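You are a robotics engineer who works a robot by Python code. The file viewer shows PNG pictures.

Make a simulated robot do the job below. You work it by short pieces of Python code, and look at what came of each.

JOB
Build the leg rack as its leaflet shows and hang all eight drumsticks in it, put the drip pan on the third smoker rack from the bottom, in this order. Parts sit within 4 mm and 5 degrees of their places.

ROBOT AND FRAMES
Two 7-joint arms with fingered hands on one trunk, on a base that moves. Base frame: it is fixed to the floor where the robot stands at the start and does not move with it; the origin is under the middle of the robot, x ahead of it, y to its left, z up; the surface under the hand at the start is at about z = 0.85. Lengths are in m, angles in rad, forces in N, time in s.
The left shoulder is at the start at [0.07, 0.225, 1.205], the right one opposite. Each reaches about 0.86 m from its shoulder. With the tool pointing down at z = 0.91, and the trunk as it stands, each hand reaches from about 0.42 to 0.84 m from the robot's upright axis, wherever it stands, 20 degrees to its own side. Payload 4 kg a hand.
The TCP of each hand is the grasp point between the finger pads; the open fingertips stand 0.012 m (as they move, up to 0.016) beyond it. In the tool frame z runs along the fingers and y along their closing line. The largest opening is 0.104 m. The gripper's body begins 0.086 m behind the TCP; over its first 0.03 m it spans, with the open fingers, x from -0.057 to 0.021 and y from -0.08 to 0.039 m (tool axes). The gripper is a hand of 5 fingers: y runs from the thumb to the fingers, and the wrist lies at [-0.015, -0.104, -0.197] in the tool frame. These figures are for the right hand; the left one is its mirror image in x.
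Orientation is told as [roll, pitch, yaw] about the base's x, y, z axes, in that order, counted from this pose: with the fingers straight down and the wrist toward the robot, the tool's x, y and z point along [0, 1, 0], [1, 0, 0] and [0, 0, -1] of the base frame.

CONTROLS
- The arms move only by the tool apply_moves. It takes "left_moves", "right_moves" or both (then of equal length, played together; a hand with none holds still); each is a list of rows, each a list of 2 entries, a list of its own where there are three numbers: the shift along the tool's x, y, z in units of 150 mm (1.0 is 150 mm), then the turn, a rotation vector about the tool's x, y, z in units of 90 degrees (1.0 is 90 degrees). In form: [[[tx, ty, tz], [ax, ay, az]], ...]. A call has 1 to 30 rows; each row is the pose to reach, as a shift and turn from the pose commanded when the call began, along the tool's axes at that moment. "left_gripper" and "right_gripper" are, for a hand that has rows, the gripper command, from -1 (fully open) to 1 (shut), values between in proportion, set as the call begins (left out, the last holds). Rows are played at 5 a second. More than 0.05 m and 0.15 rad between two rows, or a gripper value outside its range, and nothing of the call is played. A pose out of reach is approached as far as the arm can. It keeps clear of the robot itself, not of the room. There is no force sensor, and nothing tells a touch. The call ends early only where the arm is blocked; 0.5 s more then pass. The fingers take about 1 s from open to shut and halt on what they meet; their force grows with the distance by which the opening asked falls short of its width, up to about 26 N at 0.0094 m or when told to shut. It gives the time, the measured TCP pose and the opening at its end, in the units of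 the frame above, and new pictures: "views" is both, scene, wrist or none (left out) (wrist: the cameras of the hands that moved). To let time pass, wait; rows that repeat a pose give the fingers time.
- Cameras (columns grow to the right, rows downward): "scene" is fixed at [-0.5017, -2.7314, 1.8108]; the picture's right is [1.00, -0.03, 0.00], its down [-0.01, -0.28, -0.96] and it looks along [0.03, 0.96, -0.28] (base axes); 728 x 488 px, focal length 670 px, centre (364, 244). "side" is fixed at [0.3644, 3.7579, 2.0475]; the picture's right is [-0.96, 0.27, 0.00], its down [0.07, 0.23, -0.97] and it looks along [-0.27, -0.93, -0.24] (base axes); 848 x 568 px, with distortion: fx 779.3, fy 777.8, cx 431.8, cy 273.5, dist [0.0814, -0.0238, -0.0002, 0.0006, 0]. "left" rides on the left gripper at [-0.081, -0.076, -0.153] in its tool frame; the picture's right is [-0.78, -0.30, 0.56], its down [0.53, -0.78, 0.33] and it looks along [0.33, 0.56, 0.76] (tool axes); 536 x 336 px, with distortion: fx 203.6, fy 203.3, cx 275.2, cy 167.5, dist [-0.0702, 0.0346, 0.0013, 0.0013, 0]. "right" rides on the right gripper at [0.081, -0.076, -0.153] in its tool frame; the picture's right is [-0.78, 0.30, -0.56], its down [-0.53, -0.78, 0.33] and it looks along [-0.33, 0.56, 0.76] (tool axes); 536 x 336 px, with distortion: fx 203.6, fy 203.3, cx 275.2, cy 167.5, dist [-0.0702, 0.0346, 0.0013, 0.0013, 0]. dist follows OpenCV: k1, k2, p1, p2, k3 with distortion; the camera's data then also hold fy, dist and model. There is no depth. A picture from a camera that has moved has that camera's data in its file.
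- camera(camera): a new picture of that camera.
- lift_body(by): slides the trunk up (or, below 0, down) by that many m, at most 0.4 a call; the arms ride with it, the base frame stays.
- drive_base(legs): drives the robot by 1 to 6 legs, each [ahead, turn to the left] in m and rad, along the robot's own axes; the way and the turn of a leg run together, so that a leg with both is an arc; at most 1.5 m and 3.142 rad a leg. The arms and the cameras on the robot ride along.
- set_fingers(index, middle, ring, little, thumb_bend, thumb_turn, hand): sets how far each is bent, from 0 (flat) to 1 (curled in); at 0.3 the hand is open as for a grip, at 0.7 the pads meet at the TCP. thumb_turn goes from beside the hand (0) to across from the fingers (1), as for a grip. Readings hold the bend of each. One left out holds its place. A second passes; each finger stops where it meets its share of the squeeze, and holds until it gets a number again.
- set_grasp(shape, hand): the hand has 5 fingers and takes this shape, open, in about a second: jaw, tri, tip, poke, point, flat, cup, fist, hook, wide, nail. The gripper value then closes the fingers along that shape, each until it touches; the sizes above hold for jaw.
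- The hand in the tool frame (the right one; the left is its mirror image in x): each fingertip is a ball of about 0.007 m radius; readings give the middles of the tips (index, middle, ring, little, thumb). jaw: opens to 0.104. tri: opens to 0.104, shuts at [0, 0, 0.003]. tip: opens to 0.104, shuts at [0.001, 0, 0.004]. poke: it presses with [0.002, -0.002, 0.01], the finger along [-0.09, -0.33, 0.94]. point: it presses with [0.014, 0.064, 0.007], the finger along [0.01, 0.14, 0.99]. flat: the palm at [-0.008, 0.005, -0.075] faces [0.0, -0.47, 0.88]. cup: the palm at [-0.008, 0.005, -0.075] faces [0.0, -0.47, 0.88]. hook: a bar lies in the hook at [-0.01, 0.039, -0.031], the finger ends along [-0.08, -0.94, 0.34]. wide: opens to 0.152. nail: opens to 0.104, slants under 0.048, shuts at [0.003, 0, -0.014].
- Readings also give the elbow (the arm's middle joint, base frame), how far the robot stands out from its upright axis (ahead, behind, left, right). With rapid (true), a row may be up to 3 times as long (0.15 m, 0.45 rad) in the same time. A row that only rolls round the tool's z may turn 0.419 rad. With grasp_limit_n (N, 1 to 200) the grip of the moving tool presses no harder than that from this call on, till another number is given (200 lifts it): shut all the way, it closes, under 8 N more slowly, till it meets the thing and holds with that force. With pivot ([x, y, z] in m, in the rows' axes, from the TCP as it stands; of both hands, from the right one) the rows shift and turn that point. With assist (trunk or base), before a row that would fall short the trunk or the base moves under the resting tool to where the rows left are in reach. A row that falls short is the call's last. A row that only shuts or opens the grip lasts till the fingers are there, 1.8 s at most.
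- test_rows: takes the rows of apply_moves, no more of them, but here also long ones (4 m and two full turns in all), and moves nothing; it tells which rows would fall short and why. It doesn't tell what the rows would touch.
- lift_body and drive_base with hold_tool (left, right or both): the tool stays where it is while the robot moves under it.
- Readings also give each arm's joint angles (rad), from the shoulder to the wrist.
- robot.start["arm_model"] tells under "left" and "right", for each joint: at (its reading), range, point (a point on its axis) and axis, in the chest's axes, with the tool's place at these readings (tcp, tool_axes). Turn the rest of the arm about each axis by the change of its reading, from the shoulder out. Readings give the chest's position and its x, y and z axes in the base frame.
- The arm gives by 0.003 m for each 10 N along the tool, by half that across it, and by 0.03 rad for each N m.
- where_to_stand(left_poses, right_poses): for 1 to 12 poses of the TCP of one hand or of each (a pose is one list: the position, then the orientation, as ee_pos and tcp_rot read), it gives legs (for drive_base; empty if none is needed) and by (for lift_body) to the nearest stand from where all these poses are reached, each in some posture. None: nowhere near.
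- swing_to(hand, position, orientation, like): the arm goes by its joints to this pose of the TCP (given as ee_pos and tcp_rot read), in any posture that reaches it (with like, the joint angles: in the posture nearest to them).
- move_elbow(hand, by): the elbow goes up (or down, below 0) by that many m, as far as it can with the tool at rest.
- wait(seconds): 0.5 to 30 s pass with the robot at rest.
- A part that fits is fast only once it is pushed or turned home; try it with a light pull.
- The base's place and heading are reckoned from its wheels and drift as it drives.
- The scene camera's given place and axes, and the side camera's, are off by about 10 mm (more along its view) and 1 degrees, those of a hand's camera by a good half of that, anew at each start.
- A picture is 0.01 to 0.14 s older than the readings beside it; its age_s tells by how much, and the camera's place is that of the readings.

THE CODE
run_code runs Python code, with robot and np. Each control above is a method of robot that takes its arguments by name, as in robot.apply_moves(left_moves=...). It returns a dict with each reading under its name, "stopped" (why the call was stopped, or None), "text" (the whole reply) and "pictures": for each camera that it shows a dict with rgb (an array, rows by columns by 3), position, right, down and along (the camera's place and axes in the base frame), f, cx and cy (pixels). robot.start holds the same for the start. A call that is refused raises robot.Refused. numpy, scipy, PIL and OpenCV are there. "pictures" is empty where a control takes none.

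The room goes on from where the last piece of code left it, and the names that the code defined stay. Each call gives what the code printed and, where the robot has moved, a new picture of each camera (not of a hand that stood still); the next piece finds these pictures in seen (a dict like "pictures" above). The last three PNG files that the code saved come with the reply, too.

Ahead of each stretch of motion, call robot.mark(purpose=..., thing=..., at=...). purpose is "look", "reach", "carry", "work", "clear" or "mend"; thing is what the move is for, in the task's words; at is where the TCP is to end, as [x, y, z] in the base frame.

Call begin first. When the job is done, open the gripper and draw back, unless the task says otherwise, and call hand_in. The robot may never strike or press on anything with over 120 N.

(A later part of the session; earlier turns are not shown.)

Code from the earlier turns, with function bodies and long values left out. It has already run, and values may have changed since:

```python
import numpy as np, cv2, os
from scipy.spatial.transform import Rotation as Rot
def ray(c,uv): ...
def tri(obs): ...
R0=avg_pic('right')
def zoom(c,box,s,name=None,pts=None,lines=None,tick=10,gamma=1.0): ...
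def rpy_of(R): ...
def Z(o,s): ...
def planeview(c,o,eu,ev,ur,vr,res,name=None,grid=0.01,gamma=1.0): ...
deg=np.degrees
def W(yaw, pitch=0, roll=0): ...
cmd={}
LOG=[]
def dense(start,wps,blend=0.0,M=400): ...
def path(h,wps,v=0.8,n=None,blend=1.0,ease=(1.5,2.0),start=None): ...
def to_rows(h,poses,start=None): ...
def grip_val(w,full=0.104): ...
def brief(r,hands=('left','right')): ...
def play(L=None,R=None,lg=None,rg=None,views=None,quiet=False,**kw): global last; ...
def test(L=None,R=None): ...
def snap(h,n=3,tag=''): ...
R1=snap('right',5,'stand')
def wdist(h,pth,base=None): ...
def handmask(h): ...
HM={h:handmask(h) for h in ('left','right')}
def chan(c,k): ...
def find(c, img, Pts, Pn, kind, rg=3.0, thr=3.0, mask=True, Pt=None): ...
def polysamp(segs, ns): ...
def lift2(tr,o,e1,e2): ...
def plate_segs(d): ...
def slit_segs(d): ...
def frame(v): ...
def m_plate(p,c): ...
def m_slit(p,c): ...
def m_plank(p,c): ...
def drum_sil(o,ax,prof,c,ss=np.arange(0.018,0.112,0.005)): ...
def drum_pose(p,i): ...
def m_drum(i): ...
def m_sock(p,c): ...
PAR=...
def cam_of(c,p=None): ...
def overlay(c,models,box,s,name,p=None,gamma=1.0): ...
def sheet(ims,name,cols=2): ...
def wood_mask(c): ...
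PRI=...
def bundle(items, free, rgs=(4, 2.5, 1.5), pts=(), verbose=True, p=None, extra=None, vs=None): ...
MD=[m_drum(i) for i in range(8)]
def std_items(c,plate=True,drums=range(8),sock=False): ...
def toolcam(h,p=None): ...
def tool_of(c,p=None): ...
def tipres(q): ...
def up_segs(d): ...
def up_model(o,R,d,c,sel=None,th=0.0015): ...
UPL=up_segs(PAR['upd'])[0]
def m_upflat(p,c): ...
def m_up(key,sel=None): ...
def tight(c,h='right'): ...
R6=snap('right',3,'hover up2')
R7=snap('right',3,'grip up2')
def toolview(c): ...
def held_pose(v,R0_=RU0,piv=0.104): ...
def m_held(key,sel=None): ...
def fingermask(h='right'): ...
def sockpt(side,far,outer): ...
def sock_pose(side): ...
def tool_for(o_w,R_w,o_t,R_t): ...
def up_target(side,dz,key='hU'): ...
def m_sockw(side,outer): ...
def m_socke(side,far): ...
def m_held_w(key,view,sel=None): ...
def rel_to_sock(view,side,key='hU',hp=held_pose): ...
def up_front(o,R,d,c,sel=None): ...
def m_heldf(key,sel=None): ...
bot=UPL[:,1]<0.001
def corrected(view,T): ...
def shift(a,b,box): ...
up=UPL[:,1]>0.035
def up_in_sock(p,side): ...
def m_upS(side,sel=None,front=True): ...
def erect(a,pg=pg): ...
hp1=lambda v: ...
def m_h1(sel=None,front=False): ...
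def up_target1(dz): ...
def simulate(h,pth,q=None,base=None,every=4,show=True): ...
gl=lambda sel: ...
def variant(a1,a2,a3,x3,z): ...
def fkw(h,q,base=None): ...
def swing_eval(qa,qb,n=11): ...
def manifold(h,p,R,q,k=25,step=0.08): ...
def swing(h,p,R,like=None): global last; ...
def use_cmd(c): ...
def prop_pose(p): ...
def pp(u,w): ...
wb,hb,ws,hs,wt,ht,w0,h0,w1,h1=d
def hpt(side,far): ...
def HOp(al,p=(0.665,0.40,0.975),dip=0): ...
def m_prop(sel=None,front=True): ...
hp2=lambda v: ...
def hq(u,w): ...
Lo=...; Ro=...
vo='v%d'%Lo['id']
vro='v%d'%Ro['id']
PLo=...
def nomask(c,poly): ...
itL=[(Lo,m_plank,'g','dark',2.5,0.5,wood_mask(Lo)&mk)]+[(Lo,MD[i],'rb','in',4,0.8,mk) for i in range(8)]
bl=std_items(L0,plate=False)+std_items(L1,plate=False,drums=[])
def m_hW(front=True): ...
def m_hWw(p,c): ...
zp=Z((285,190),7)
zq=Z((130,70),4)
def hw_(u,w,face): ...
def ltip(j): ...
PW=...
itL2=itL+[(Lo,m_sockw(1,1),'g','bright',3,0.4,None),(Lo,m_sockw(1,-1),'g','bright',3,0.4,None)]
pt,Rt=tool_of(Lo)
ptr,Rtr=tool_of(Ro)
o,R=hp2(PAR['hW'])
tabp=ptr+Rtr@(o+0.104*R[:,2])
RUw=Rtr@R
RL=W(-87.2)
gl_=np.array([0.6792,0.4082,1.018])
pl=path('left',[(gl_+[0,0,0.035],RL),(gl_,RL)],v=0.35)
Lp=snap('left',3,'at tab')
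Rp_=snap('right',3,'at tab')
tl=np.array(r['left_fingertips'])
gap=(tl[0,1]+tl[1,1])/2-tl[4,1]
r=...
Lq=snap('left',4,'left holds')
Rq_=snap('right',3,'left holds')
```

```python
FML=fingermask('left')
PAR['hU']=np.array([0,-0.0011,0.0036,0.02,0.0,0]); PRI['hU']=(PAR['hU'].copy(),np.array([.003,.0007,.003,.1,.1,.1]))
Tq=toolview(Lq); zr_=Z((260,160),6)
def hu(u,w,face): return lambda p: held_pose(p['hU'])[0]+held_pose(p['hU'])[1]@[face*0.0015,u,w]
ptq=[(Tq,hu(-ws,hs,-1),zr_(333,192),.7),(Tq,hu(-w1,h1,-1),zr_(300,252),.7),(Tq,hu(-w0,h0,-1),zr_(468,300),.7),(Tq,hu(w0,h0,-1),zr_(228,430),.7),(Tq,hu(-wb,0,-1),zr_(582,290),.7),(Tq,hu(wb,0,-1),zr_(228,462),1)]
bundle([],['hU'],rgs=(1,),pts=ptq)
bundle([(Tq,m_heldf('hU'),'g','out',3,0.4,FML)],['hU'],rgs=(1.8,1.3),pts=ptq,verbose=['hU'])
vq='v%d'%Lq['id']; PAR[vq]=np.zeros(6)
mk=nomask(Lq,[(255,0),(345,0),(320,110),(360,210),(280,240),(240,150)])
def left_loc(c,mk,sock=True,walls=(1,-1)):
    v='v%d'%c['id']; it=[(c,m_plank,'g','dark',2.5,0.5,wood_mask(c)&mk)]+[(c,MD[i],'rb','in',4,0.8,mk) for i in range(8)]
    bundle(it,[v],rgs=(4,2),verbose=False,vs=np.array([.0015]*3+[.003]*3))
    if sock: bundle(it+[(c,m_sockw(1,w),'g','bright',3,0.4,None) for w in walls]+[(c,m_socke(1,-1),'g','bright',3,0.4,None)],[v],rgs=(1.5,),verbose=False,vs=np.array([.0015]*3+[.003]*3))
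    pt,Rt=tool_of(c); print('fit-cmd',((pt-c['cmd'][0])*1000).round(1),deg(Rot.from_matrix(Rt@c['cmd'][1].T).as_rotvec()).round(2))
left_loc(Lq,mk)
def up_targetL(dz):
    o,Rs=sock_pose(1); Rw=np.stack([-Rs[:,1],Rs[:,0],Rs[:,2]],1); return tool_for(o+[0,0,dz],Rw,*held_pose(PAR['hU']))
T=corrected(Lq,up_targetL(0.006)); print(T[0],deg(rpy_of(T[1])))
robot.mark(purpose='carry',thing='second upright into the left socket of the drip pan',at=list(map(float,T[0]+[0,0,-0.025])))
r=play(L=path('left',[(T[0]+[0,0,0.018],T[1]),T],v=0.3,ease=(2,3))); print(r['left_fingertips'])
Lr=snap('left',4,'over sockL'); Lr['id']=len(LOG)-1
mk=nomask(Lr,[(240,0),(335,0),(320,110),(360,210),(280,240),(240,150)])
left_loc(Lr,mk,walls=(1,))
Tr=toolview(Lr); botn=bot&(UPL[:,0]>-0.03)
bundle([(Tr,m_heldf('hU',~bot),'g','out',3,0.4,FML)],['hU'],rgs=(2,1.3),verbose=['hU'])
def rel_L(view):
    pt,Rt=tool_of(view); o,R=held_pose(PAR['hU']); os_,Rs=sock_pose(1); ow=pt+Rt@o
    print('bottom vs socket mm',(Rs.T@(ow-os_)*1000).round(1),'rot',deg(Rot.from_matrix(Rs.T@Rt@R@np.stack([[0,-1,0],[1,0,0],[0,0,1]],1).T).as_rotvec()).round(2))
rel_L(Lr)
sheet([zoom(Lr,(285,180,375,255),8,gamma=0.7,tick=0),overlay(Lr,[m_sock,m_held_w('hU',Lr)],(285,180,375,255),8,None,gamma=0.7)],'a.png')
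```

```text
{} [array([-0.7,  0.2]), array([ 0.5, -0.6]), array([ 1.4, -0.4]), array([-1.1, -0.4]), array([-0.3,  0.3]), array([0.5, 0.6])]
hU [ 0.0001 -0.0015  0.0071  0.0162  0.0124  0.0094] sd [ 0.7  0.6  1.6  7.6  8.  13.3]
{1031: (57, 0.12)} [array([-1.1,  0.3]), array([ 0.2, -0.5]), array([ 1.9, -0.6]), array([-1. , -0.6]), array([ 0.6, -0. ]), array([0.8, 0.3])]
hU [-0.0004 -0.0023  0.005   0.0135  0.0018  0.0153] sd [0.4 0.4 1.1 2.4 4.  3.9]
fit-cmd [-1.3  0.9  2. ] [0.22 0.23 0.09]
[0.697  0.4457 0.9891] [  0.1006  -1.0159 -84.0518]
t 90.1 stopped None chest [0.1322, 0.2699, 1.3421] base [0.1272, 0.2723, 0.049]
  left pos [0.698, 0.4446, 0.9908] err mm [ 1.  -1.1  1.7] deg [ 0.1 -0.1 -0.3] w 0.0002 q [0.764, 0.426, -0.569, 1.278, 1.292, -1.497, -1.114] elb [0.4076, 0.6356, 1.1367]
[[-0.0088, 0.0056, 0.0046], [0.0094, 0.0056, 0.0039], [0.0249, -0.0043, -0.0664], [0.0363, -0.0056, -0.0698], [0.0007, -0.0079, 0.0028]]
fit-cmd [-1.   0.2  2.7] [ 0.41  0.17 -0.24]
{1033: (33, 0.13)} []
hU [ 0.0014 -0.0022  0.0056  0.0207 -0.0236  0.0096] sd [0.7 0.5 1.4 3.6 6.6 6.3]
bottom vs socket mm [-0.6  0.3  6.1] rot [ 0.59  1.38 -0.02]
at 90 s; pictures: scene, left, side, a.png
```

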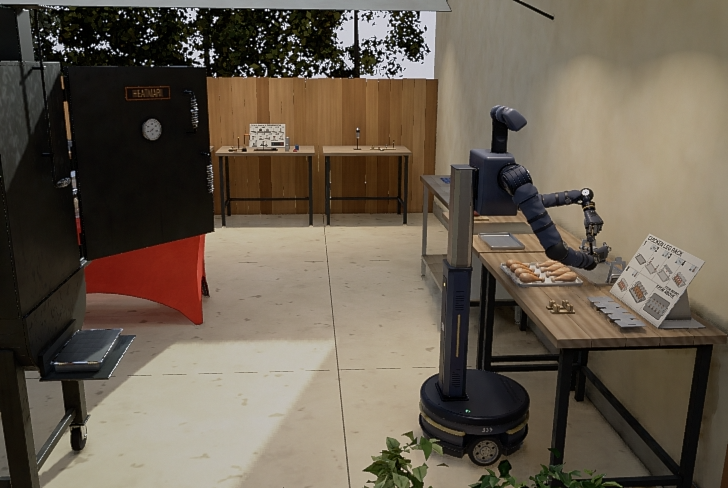

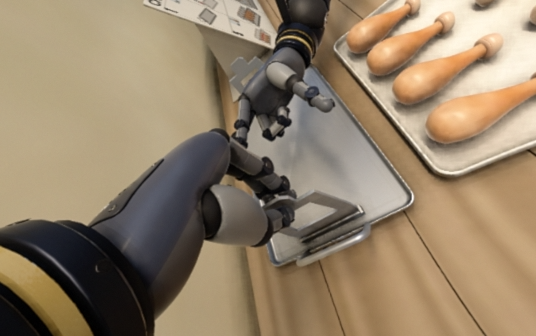

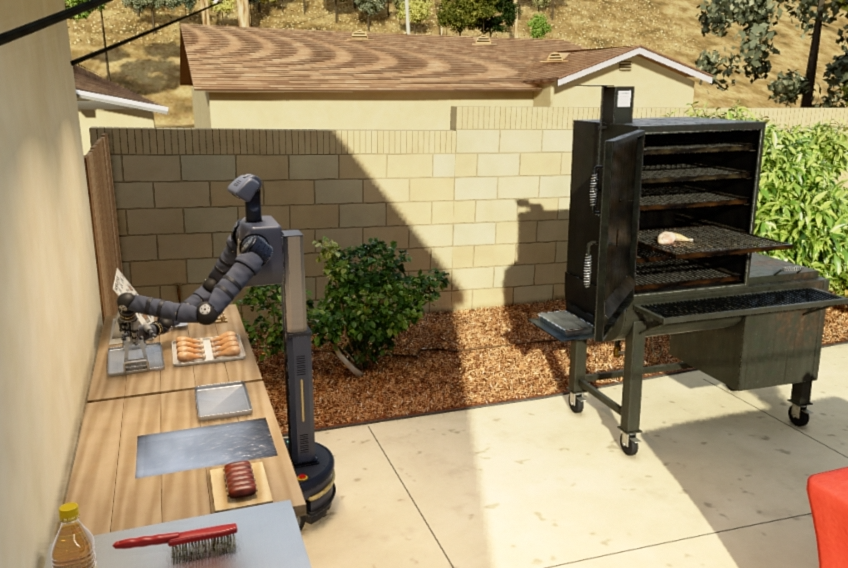

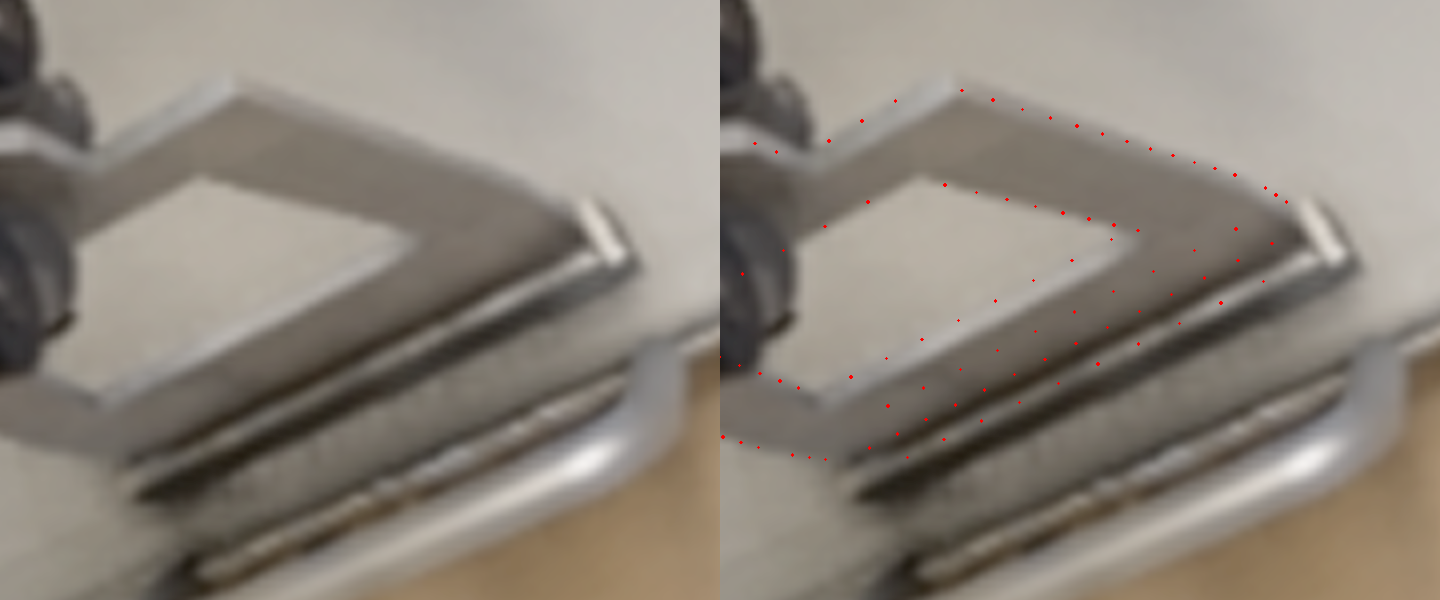

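```python
p0,Rr=cmd['left']; p0=p0+[0.0004,0,0]
robot.mark(purpose='work',thing='upright pushed home in the left socket',at=list(map(float,p0+[0,0,-0.027])))
r=play(L=path('left',[(p0+[0,0,-0.015],Rr)],n=3),quiet=True)
La=snap('left',2,'in sockL'); La['id']=len(LOG)-1
s1=shift(Lr,La,(299,185,325,208)); s2=shift(Lr,La,(290,218,312,235)); print(s1,s2)
if np.abs(s1[0]).max()<=1.0 and np.abs(s2[0]).max()<=1.5:
    r=play(L=path('left',[(p0+[0,0,-0.0285],Rr)],n=4))
    Lb=snap('left',3,'home sockL'); Lb['id']=len(LOG)-1
    print(shift(Lr,Lb,(299,185,325,208)),shift(Lr,Lb,(290,218,312,235)),r['left_fingertips'])
    sheet([zoom(c,(275,175,380,255),6,gamma=0.7,tick=0) for c in (La,Lb)],'a.png')
else: zoom(La,(275,175,380,255),8,'a.png',gamma=0.7,tick=0)
```

```text
(array([-0.25,  0.25]), 1.0) (array([-0.5,  0.5]), 0.97)
t 92.0 stopped None chest [0.1314, 0.2696, 1.3434] base [0.1272, 0.2723, 0.049]
  left pos [0.6983, 0.4437, 0.9652] err mm [ 0.9 -2.   4.6] deg [ 0.1 -0.1 -0.3] w 0.0002 q [0.742, 0.408, -0.576, 1.223, 1.279, -1.454, -1.168] elb [0.402, 0.6315, 1.1234]
(array([-0.25,  0.  ]), 0.99) (array([-1.,  1.]), 0.96) [[-0.0088, 0.0056, 0.0046], [0.0094, 0.0056, 0.0039], [0.0249, -0.0043, -0.0664], [0.0363, -0.0056, -0.0698], [0.0007, -0.0079, 0.0028]]
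at 92 s; pictures: scene, left, side, a.png
```

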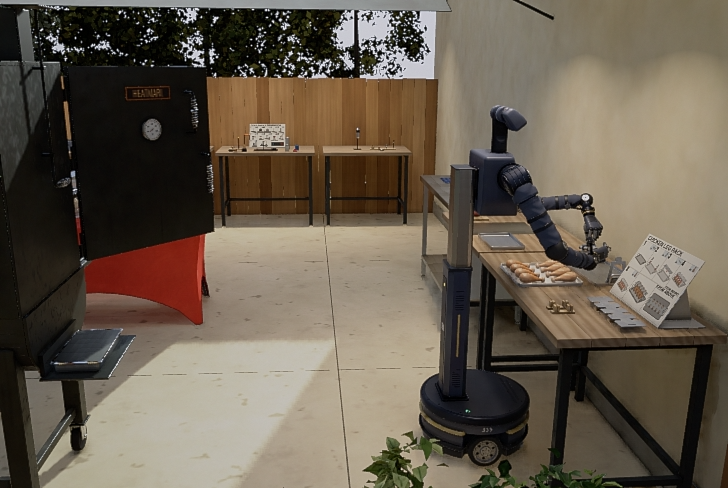

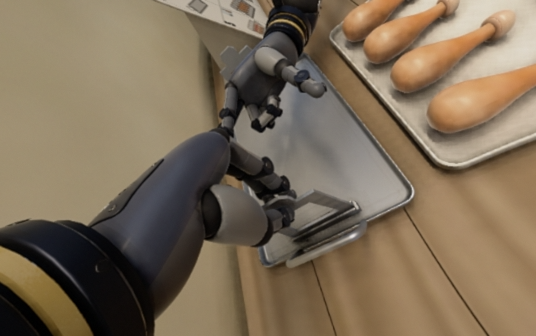

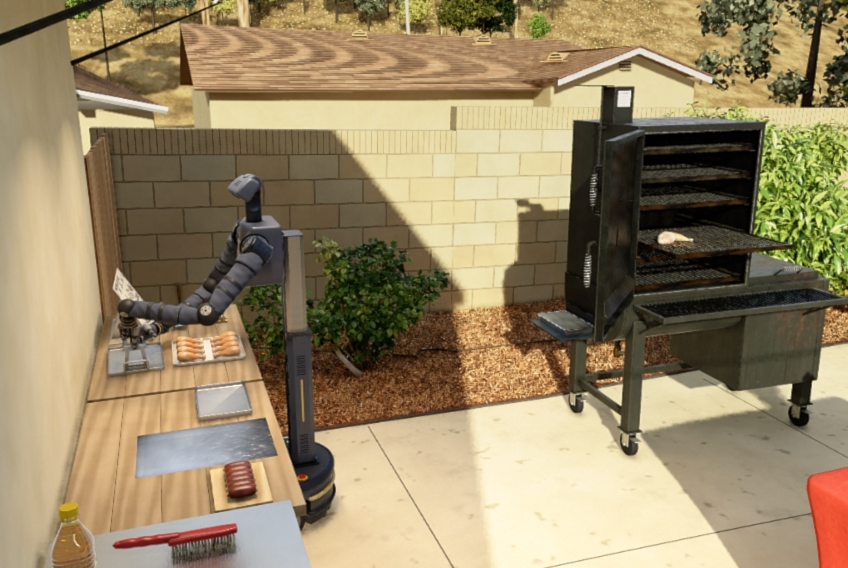

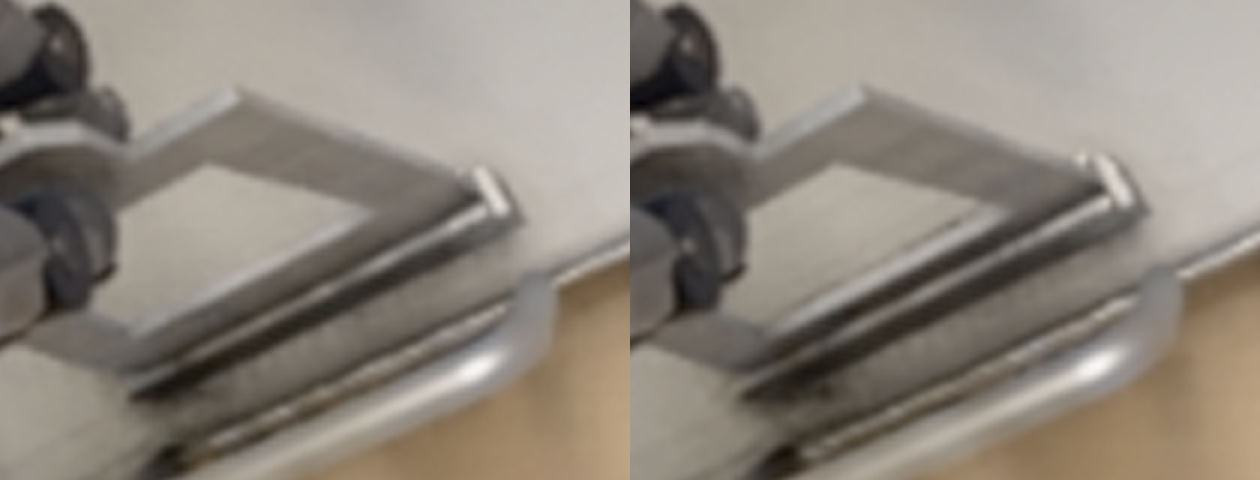

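```python
pp_,Rpl=frame(PAR['plate']); YP=deg(PAR['plate'][3])
robot.mark(purpose='clear',thing='upright in the left socket',at=list(map(float,p0+[0,0,0.04])))
r=play(L=[(p0+[0,0,-0.025],Rr)]*2,lg=grip_val(0.03),quiet=True)
robot.mark(purpose='reach',thing='slotted top plate',at=[float(pp_[0]),float(pp_[1]),0.873])
pr_,Rr_=cmd['right']
pr=path('right',[([0.665,0.33,1.05],W(0,0,60)),([0.62,0.12,1.07],W(YP,0,15)),([0.565,-0.17,0.99],W(YP)),([pp_[0],pp_[1],0.935],W(YP))],v=0.85,blend=1.5)
LSB=(np.array([0.66,0.555,1.04]),W(-80))
pl=path('left',[(p0+[0,0,0.035],Rr),LSB],v=0.5)
simulate('right',pr,every=4); t=test(L=pl,R=pr); print(t.split('\n')[0])
if 'short' not in t:
    r=play(L=pl,R=pr)
    r=robot.set_fingers(hand='right',index=0.235,middle=0.235,thumb_bend=0.235); last=r; print(r['right_fingertips'],r['right_bend'])
    Rr1=snap('right',3,'over plate'); Rr1['id']=len(LOG)-1; use_cmd(Rr1)
    Ls=snap('left',3,'standby'); Ls['id']=len(LOG)-1
    sheet([overlay(Rr1,[m_plate],(130,70,400,320),3,None),overlay(Ls,[m_upS(1),m_upS(-1)],(230,40,400,210),4.4,None)],'a.png')
```

```text
0 [ 0.49  0.38 -1.03  1.27  0.05  0.34  2.04] dq 0.08 e 0.0 elb [ 0.37 -0.05  1.07]
4 [ 0.9   0.72 -1.41  1.87  0.23 -0.45  2.09] dq 0.15 e 0.0 elb [ 0.43 -0.14  1.18]
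8 [ 1.32  0.99 -1.69  2.15  0.61 -0.79  1.72] dq 0.11 e 0.0 elb [ 0.42 -0.21  1.29]
12 [ 1.44  1.34 -1.83  2.24  0.71 -0.84  1.3 ] dq 0.1 e 0.0 elb [ 0.32 -0.26  1.33]
16 [ 1.39  1.65 -1.92  2.07  0.81 -0.57  0.85] dq 0.12 e 0.0 elb [ 0.22 -0.28  1.34]
20 [ 1.26  1.64 -1.99  1.74  1.07 -0.23  0.49] dq 0.05 e 0.0 elb [ 0.22 -0.28  1.34]
every row is in reach
t 97.9 stopped None chest [0.1307, 0.2701, 1.3412] base [0.1272, 0.2723, 0.049]
  left pos [0.6589, 0.5555, 1.0423] err mm [-1.1  0.5  2.3] deg [ 0.1 -0.  -0.3] w 0.0291 q [0.698, 0.672, -0.417, 1.459, 1.419, -1.62, -1.075] elb [0.3634, 0.7036, 1.1528]
  right pos [0.5569, -0.2389, 0.9342] err mm [-1.   0.2 -0.8] deg [ 0.1  0.2 -0.1] w 0.103 q [1.072, 1.642, -1.805, 1.742, 1.068, -0.222, 0.506] elb [0.221, -0.2797, 1.3417]
[[0.0067, 0.0688, -0.0027], [-0.0112, 0.0705, 0.0021], [-0.0245, -0.007, -0.055], [-0.0353, -0.0084, -0.0618], [-0.0013, -0.0652, -0.0008]] [0.23, 0.23, 0.95, 0.96, 0.24, 0.97]
at 100 s; pictures: scene, right, left, side, a.png
```

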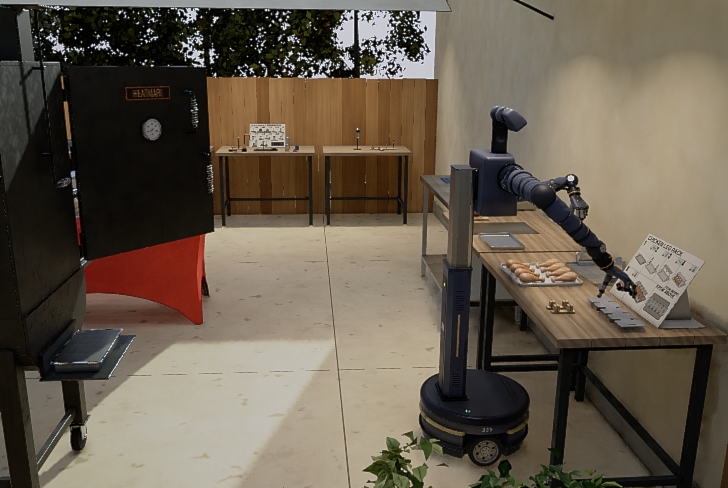

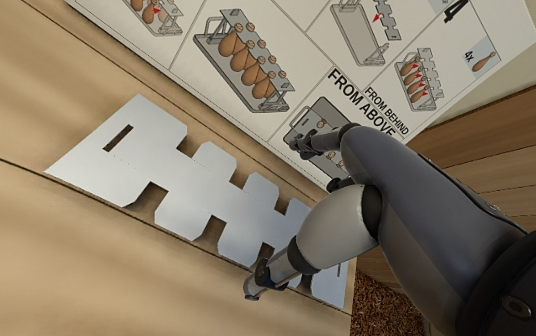

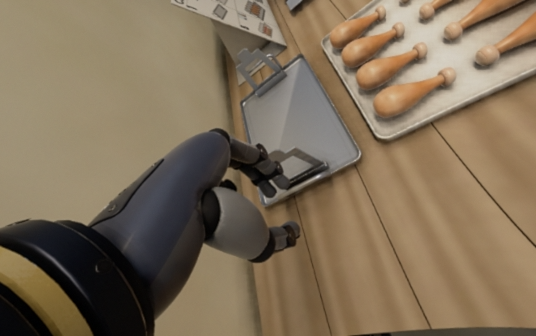

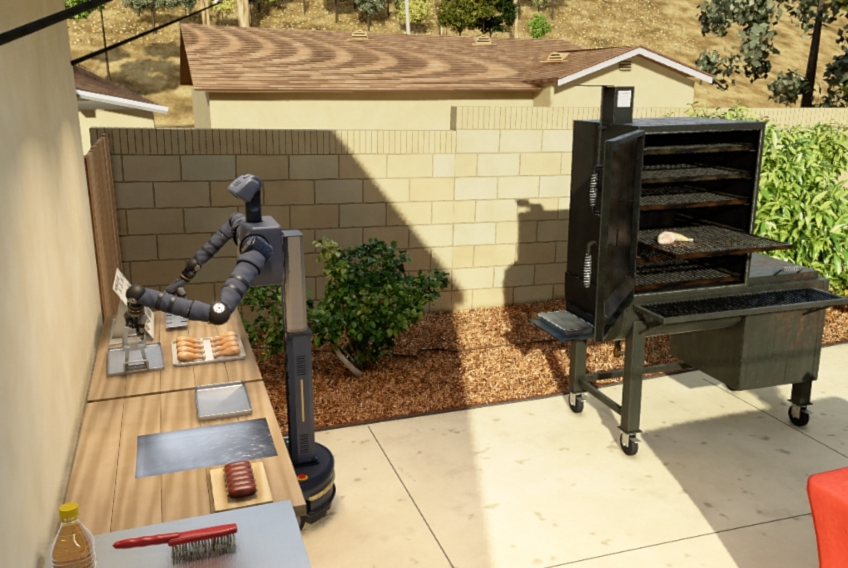

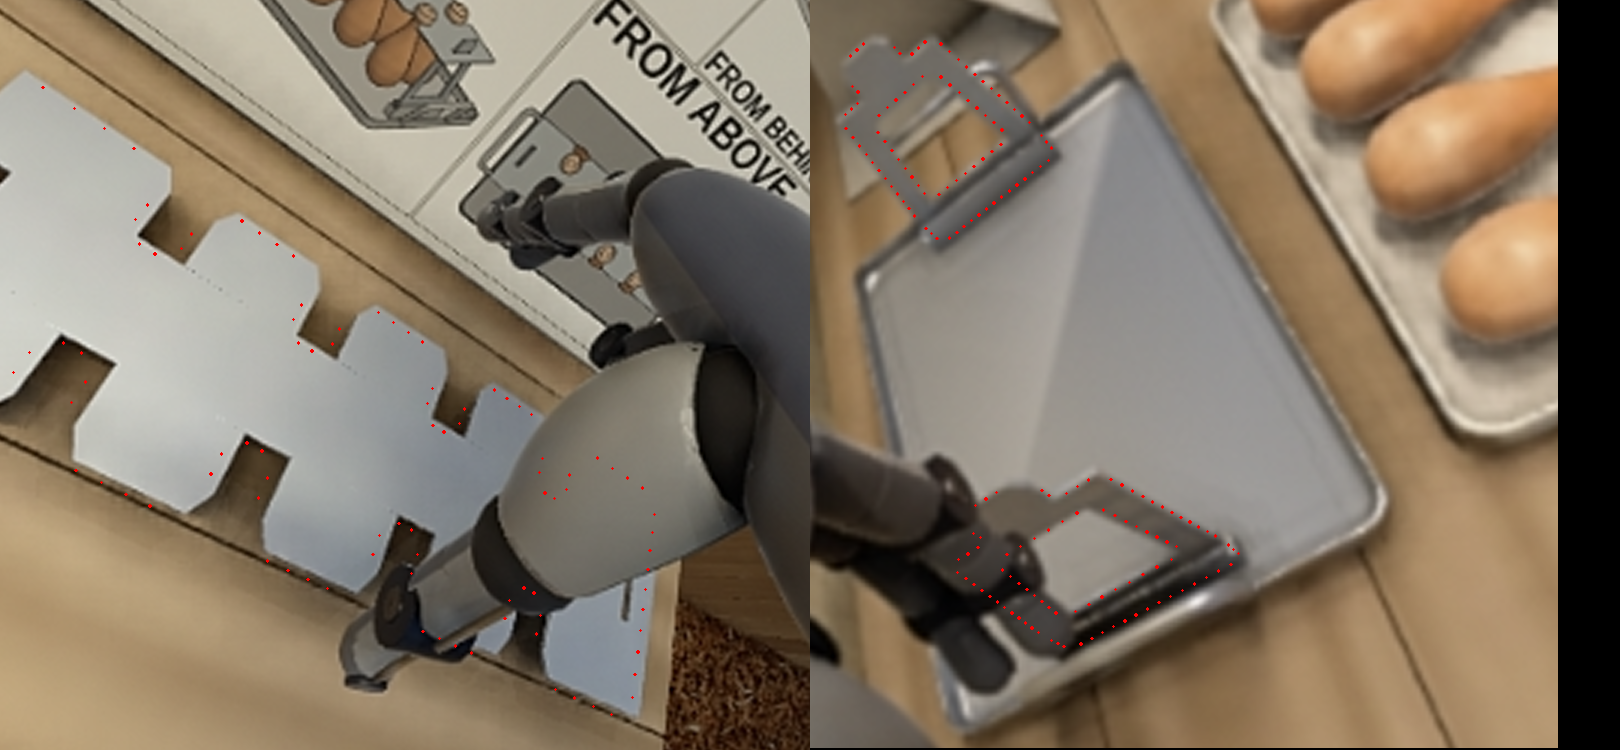

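```python
v1_='v%d'%Rr1['id']
m=np.full((336,536),255,np.uint8); cv2.fillPoly(m,[np.array([(285,135),(345,115),(536,200),(536,336),(400,336),(370,258),(325,274),(290,292),(238,302),(238,275),(262,252),(290,232),(305,205),(322,178),(290,165)],np.int32)],0); PM=m>0
itp=[(Rr1,m_plank,'g','dark',2.5,0.5,wood_mask(Rr1)),(Rr1,m_plate,'b','in',8,0.5,PM),(Rr1,m_slit,'g','dark',8,0.6,PM)]
bundle(itp+std_items(R1)+std_items(R6,drums=[])+std_items(R0,drums=[]),['plate','pld',v1_,'v2','v8','v1'],rgs=(4,2,1.3),verbose=['plate','pld',v1_],vs=np.array([.0012]*3+[.002]*3))
pt,Rt=tool_of(Rr1); print('fit-cmd',((pt-Rr1['cmd'][0])*1000).round(1),deg(Rot.from_matrix(Rt@Rr1['cmd'][1].T).as_rotvec()).round(2))
left_loc(Ls,HM['left'],walls=(1,))
bundle([(Ls,m_upS(1,up),'g','out',4,0.4,True)],['uL'],rgs=(2.5,1.5))
bundle([(Ls,m_upS(-1,UPL[:,1]>0.04,False),'rb','out',4,0.4,True)],['uR'],rgs=(2,),p=dict(PAR))
zoom(Rr1,(170,0,470,200),4.5,'a.png',tick=0)
```

```text
{36: (100, 0.07), 2: (260, 0.16), 8: (81, 0.11), 1: (86, 0.08)} []
plate [ 0.5578 -0.2396  0.8748  0.0452] sd [0.3 0.8 0.5 1.4]
pld [0.05   0.1649 0.064  0.0089 0.0202 0.1491] sd [0.1 0.4 0.2 0.1 0.2 0.5]
v36 [-0.0025  0.0002 -0.002   0.0002  0.0029 -0.0022] sd [0.6 0.5 0.5 1.6 1.5 1.1]
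fit-cmd [-2.3  3.1 -1.5] [ 0.19  0.06 -0.05]
fit-cmd [-1.  -0.5  2.2] [ 0.27  0.24 -0.3 ]
{37: (22, 0.29)} []
uL [ 0.0006  0.0003 -0.0198 -0.0028  0.0009] sd [ 0.5  0.5  2.7 18.   8.2]
{37: (46, 0.31)} []
uR [ 0.0011  0.0001 -0.0205  0.0251  0.0068] sd [ 0.4  0.5  1.2 24.2  6.1]
at 100 s; pictures: a.png
```

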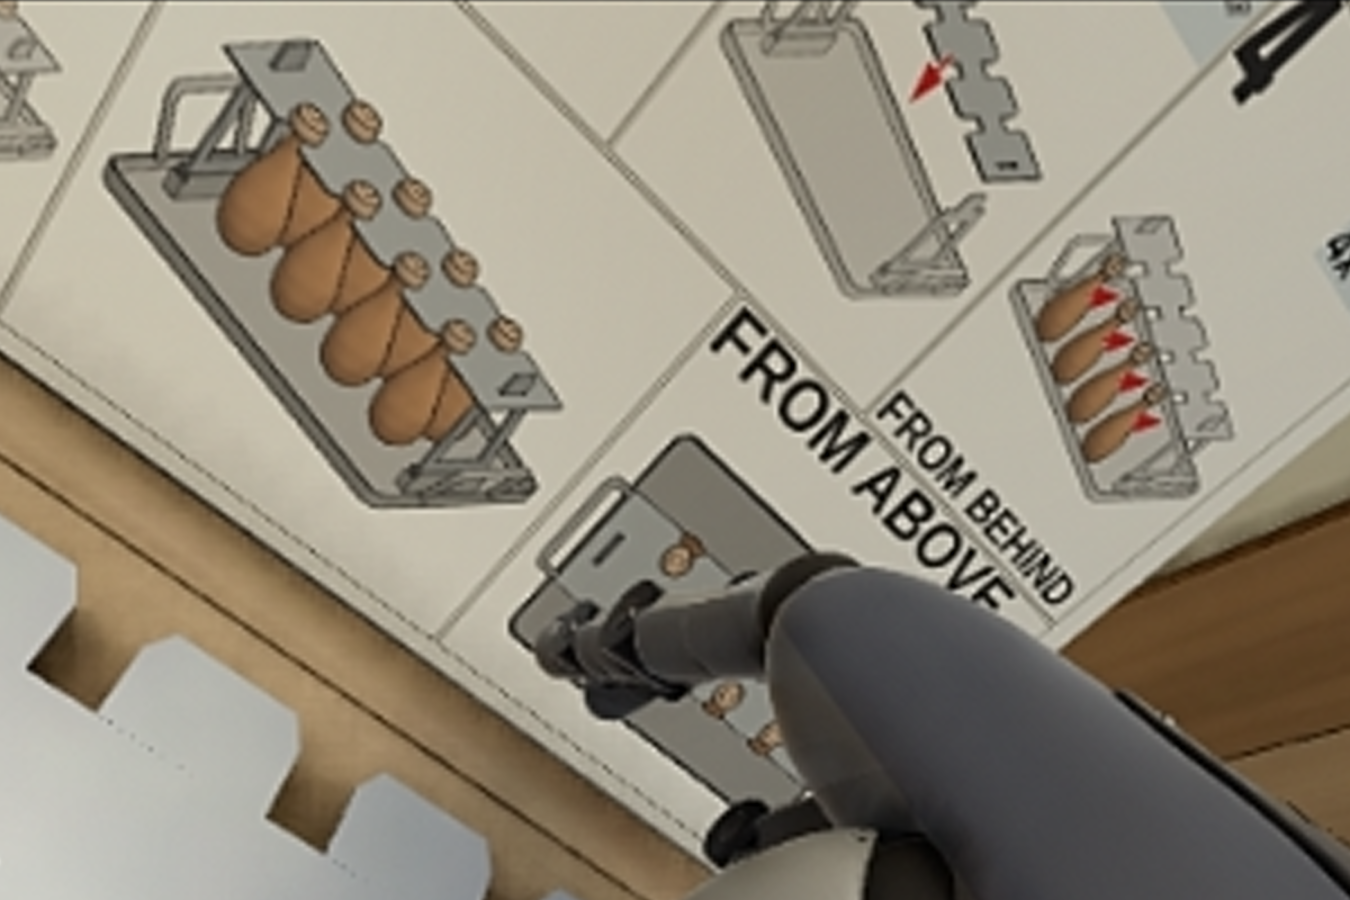

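```python
sift=cv2.SIFT_create(contrastThreshold=0.02)
def feats(c,s=3):
    g=cv2.resize(cv2.cvtColor(c['rgb'],cv2.COLOR_RGB2GRAY),None,fx=s,fy=s,interpolation=cv2.INTER_CUBIC); k,dsc=sift.detectAndCompute(g,None); return (np.array([x.pt for x in k])+0.5)/s-0.5,dsc
k1,d1=feats(Rr1);k2,d2=feats(R7); ms=[a for a,b in cv2.BFMatcher().knnMatch(d1,d2,k=2) if a.distance<0.7*b.distance]
c1,c2=cam_of(Rr1),cam_of(R7); XX=[]
for a in ms:
    X,e=tri([(c1,k1[a.queryIdx]),(c2,k2[a.trainIdx])])
    if np.abs(e).max()<0.8 and 0.64<X[0]<0.85 and 0.86<X[2]<1.1: XX.append(X)
XX=np.array(XX); cen=XX.mean(0); n_=np.linalg.svd(XX-cen)[2][-1]; n_*=np.sign(n_[2]); print(len(XX),cen,n_,np.std((XX-cen)@n_))
eu_=np.cross([0,0,1.],n_); eu_/=np.linalg.norm(eu_); ev_=np.cross(n_,eu_)
LEAF=(cen,n_,eu_,ev_)
v=ray(c1,Z((170,0),4.5)(690,600)); X=c1['position']+v*((cen-c1['position'])@n_)/(v@n_)
sheet([planeview(c,X,eu_,ev_,(-0.06,0.10),(-0.055,0.055),0.0002,grid=0.01) for c in (c1,c2)],'a.png')
```

```text
129 [ 0.7257 -0.2164  0.9721] [-0.9052 -0.2188  0.3644] 0.020387403143450993
at 100 s; pictures: a.png
```

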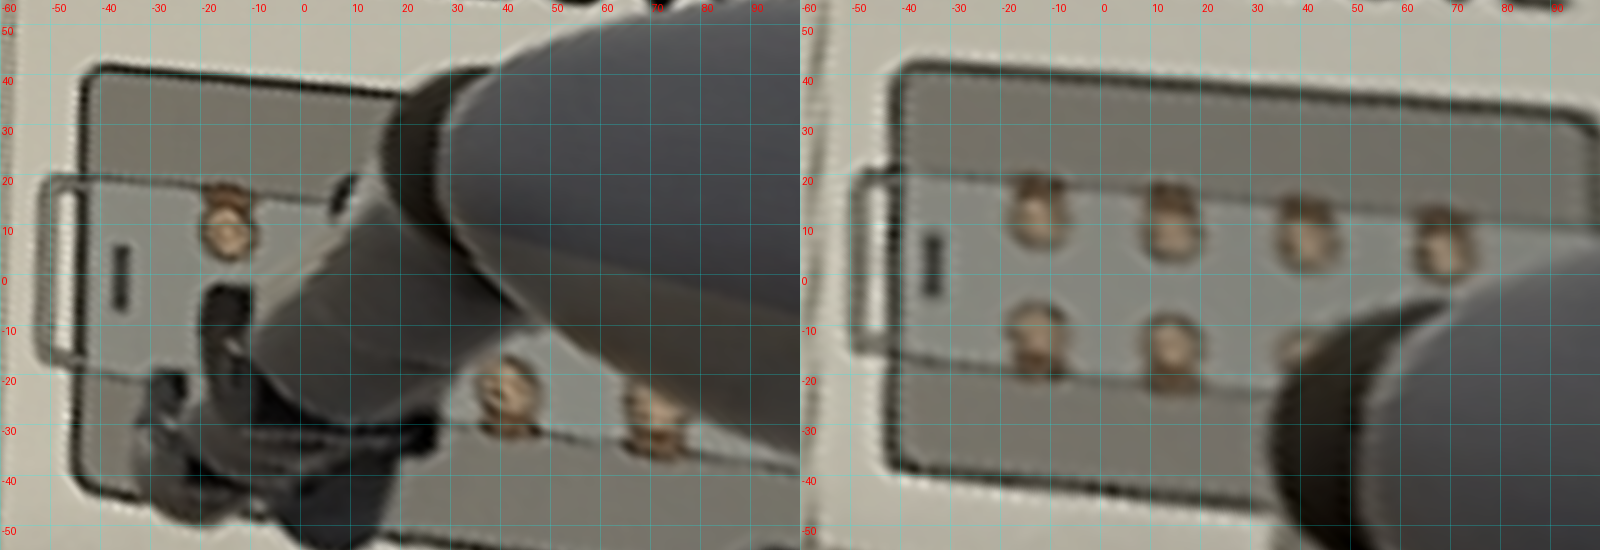

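```python
pp_,Rpl=frame(PAR['plate']); YP=deg(PAR['plate'][3])
gp=np.array([pp_[0]+0.0020,pp_[1]-0.0028,0.8748])
r=play(R=path('right',[(gp,W(YP))],v=0.35,ease=(1,2.5))); print(r['right_fingertips'])
Rr2=snap('right',3,'at plate'); Rr2['id']=len(LOG)-1; use_cmd(Rr2); v2_='v%d'%Rr2['id']; PAR[v2_]=PAR[v1_].copy()
bundle([(Rr2,m_plank,'g','dark',2.5,0.5,wood_mask(Rr2)),(Rr2,m_plate,'b','in',8,0.5,PM),(Rr2,m_slit,'g','dark',8,0.6,PM)],[v2_],rgs=(4,2,1.3),vs=np.array([.003]*3+[.003]*3))
pt,Rt=tool_of(Rr2); rel=Rpl.T@(pt-pp_); print('tcp in plate frame mm',(rel*1000).round(1))
if np.abs(rel[:2]).max()<0.003 and abs(rel[2]+0.0012)<0.002:
    r=play(R=[cmd['right']]*3,rg=1.0,grasp_limit_n=18); print(r['right_fingertips'],r['right_bend'])
Rr3=snap('right',3,'grip plate'); Rr3['id']=len(LOG)-1; use_cmd(Rr3)
zoom(Rr3,(200,110,400,320),4,'a.png',tick=0)
```

```text
t 101.2 stopped None chest [0.1308, 0.2699, 1.3412] base [0.1272, 0.2723, 0.049]
  right pos [0.5595, -0.2407, 0.8738] err mm [-0.3  1.7 -1. ] deg [ 0.1  0.2 -0.2] w 0.1192 q [0.902, 1.503, -1.784, 1.587, 0.489, -0.099, 1.112] elb [0.2583, -0.2758, 1.3138]
[[0.0067, 0.0688, -0.0027], [-0.0112, 0.0705, 0.0021], [-0.0245, -0.007, -0.055], [-0.0353, -0.0084, -0.0618], [-0.0013, -0.0652, -0.0008]]
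{38: (84, 0.11)} []
v38 [-0.0015 -0.001  -0.0025  0.0008  0.0021 -0.004 ] sd [0.3 0.3 0.1 1.4 1.6 0.7]
tcp in plate frame mm [ 0.6  0.3 -0.1]
t 102.6 stopped None chest [0.1309, 0.2701, 1.3412] base [0.1272, 0.2723, 0.049]
  right pos [0.558, -0.2414, 0.8759] err mm [-1.8  1.   1.1] deg [0.1 0.2 0.2] w 0.0953 q [0.89, 1.504, -1.775, 1.59, 0.471, -0.096, 1.121] elb [0.2586, -0.2769, 1.3136]
[[0.0083, 0.0548, 0.004], [-0.0085, 0.0543, 0.0044], [-0.0253, -0.0067, -0.0621], [-0.0357, -0.0081, -0.0668], [-0.0007, -0.0557, 0.0029]] [0.33, 0.34, 0.99, 1.0, 0.33, 0.98]
at 103 s; pictures: scene, right, side, a.png
```

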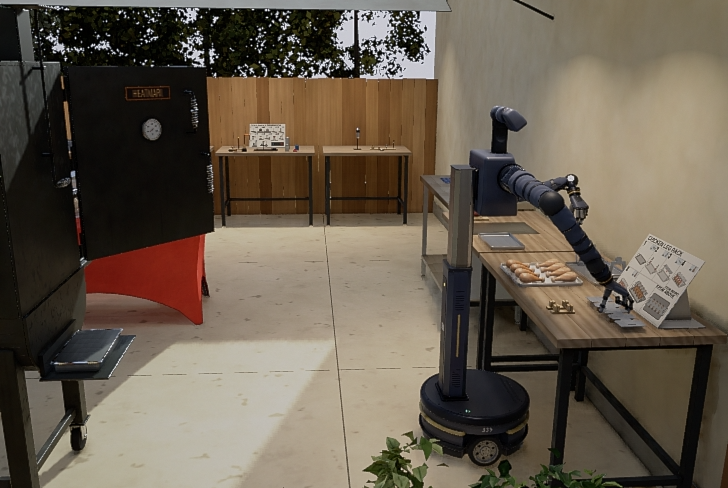

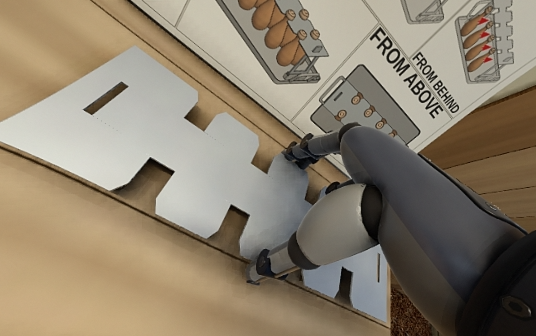

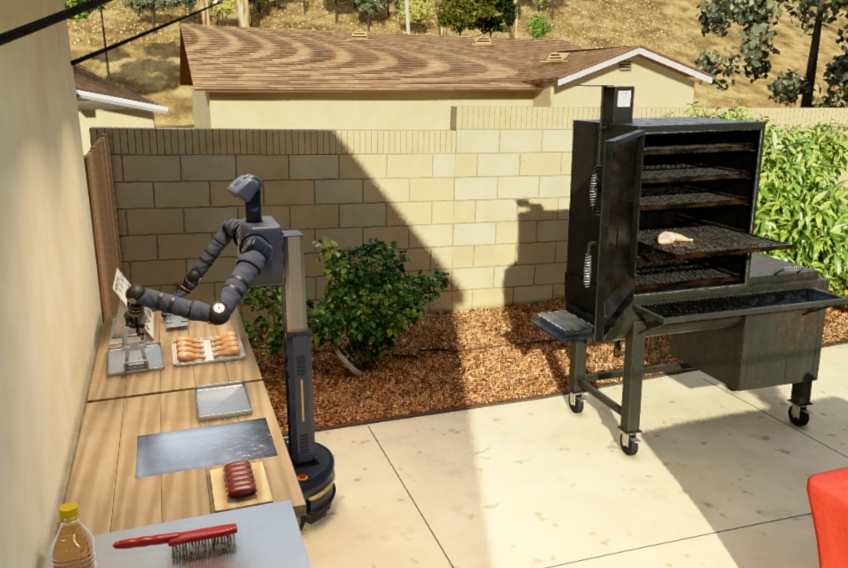

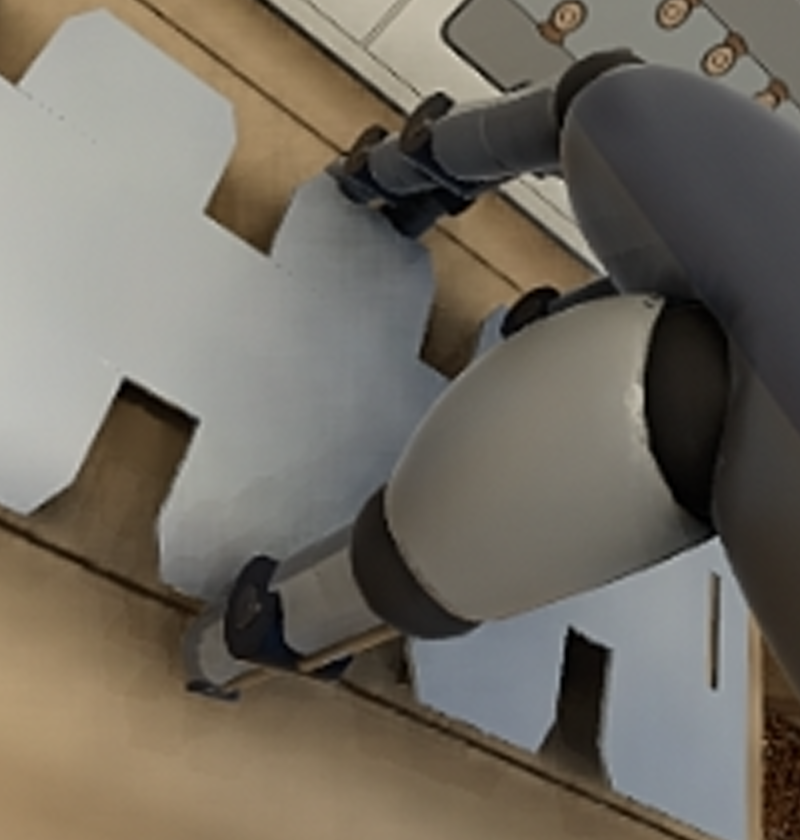

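```python
robot.mark(purpose='carry',thing='top plate onto the two uprights',at=[0.7085,0.3015,0.966])
r=play(R=path('right',[(gp+[0,0,0.02],W(YP))],n=4)); print(r['right_fingertips'])
Rr4=snap('right',3,'lift plate'); Rr4['id']=len(LOG)-1; use_cmd(Rr4)
RP1=np.array([[0,1,0],[1,0,0],[0,0,-1.]]).T
def hplate(v): return v[:3],Rot.from_rotvec(v[3:]).as_matrix()@RP1
def m_hp(p,c): o,R=hplate(p['hP']); return lift2(plate_segs(p['pld']),o,R[:,0],R[:,1])
def slit_edges(d,hw=0.00275,hl=0.0165):
    S=[]
    for s in (1,-1):
        y=s*d[5]; S+=[((hl,y-hw),(-hl,y-hw)),((-hl,y+hw),(hl,y+hw))]
    return polysamp(S,[5]*4)
def m_hs(p,c): o,R=hplate(p['hP']); return lift2(slit_edges(p['pld']),o,R[:,0],R[:,1])
PAR['hP']=np.zeros(6); PRI['hP']=(np.zeros(6),np.array([.004]*3+[.1]*3))
m=np.full((336,536),255,np.uint8); cv2.fillPoly(m,[np.array([(278,148),(300,128),(345,115),(536,200),(536,336),(420,336),(382,246),(325,272),(290,284),(242,290),(242,262),(262,245),(287,230),(305,200),(322,178),(298,174)],np.int32)],0); PM=m>0
for c in (Rr3,Rr4):
    bundle([(toolview(c),m_hp,'b','in',8,0.5,PM)],['hP'],rgs=(5,3,1.5)); print(deg(PAR['hP'][3:]))
overlay(toolview(Rr4),[m_hp,m_hs],(0,20,420,336),3,'a.png')
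```

```text
t 103.9 stopped None chest [0.1307, 0.2703, 1.3412] base [0.1272, 0.2723, 0.049]
  right pos [0.5592, -0.2418, 0.895] err mm [-0.6  0.6  0.2] deg [ 0.1 -0.1  0. ] w 0.061 q [1.0, 1.55, -1.84, 1.635, 0.757, -0.12, 0.827] elb [0.2504, -0.278, 1.3228]
[[0.0087, 0.0399, 0.0038], [-0.0075, 0.0327, 0.004], [-0.0243, -0.007, -0.0561], [-0.0354, -0.0078, -0.0614], [-0.0001, -0.0365, 0.0036]]
{1039: (72, 0.1)} []
hP [-0.0004 -0.0002 -0.0003 -0.0037 -0.0034 -0.0024] sd [0.1 0.1 0.1 3.3 1.1 0.7]
[-0.2125 -0.1972 -0.1384]
{1040: (2, 0.15)} []
hP [ 0.0001  0.      0.0001 -0.0503  0.0098  0.0298] sd [ 4.   4.   3.9 72.9 29.5 91.3]
[-2.8819  0.5616  1.7069]
at 104 s; pictures: scene, right, side, a.png
```

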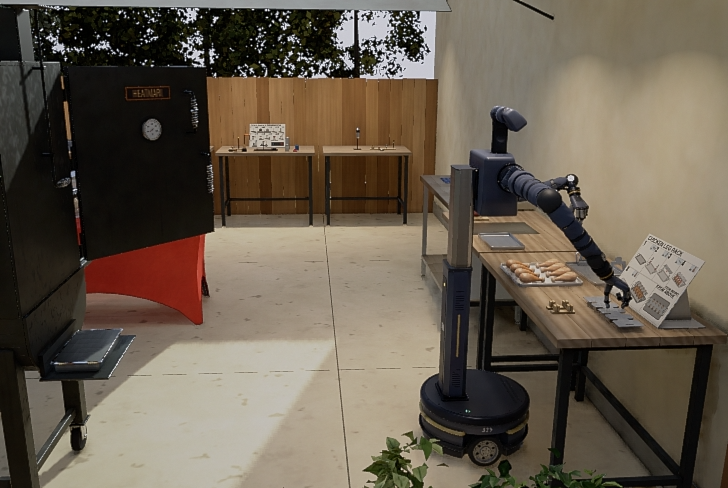

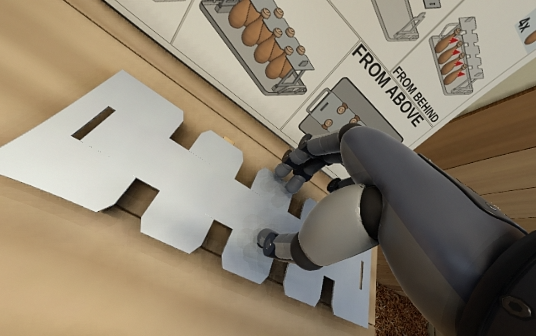

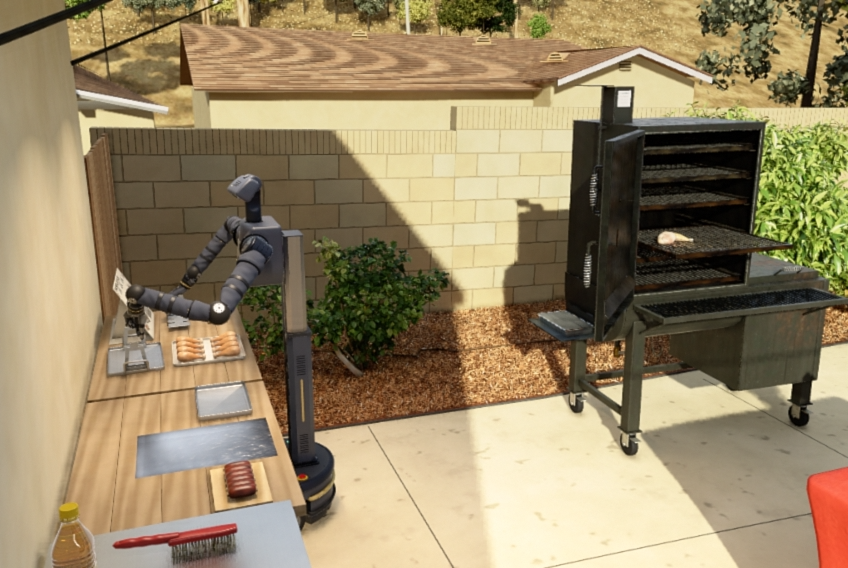

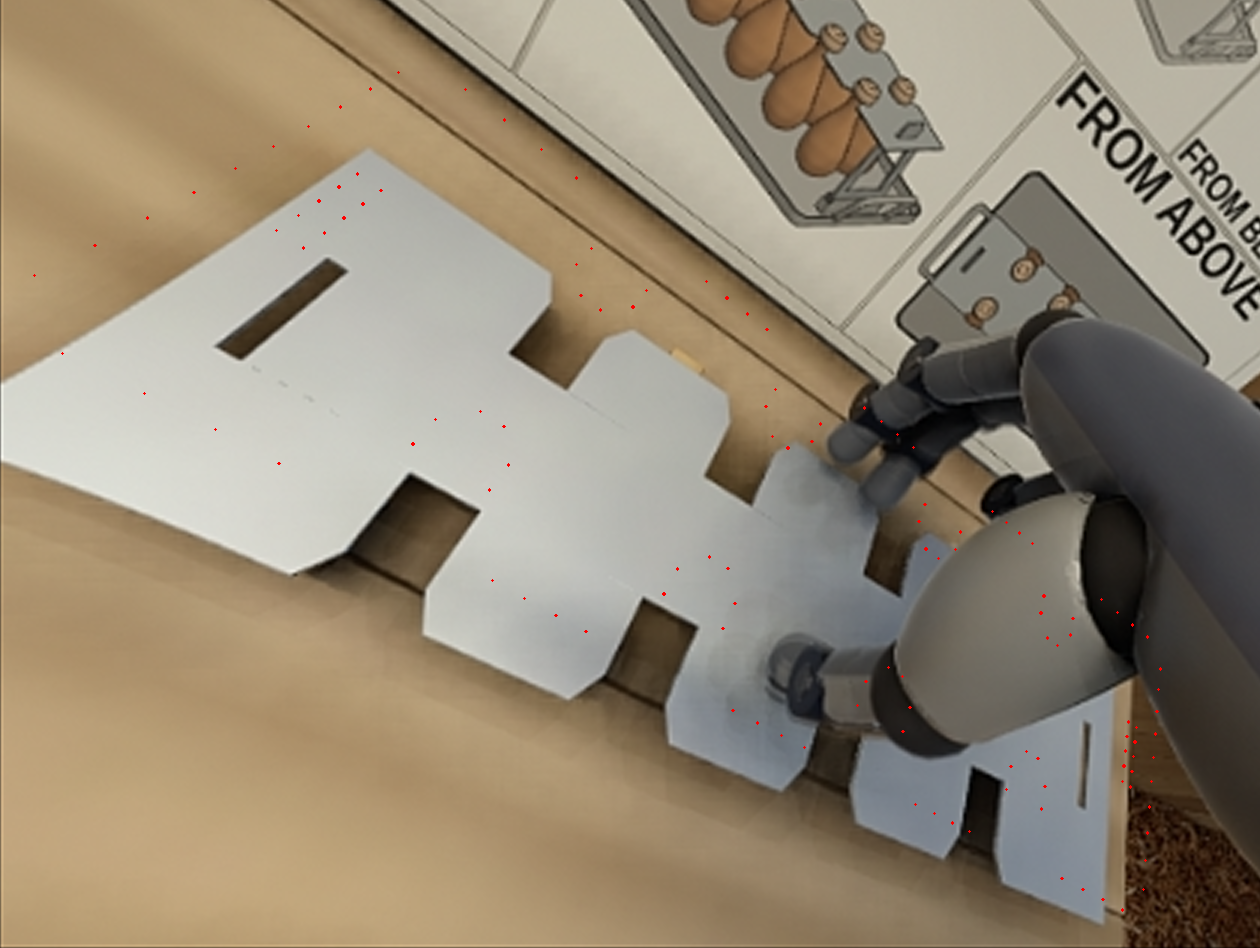

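```python
ims=[]
for c,rv in ((Lo,Ro),(Lq,Rq_),(Lr,Rq_)):
    p_,R_=rv['cmd']
    ims.append(planeview(cam_of(c),p_+0.004*R_[:,0],R_[:,1],-R_[:,2],(-0.09,0.09),(-0.02,0.16),0.00033,grid=0.02,gamma=0.7))
sheet(ims,'a.png',3)
Rr5=snap('right',3,'after slip'); Rr5['id']=len(LOG)-1; use_cmd(Rr5); v5_='v%d'%Rr5['id']; PAR[v5_]=PAR[v2_].copy()
PAR['plate'][0]-=0.009
m=np.full((336,536),255,np.uint8); cv2.fillPoly(m,[np.array([(262,170),(300,128),(345,115),(536,200),(536,336),(420,336),(382,246),(325,276),(285,270),(252,250),(252,200)],np.int32)],0); PM2=m>0
bundle([(Rr5,m_plate,'b','in',8,0.5,PM2),(Rr5,m_slit,'g','dark',8,0.6,PM2)],['plate'],rgs=(9,5,2,1.3))
overlay(Rr5,[m_plate,m_plank],(0,20,420,336),2.5,'b.png')
```

```text
{41: (81, 0.1)} []
plate [ 0.5474 -0.2387  0.8749  0.0483] sd [0.1 0.1 0.1 0.7]
at 106 s; pictures: a.png, b.png
```

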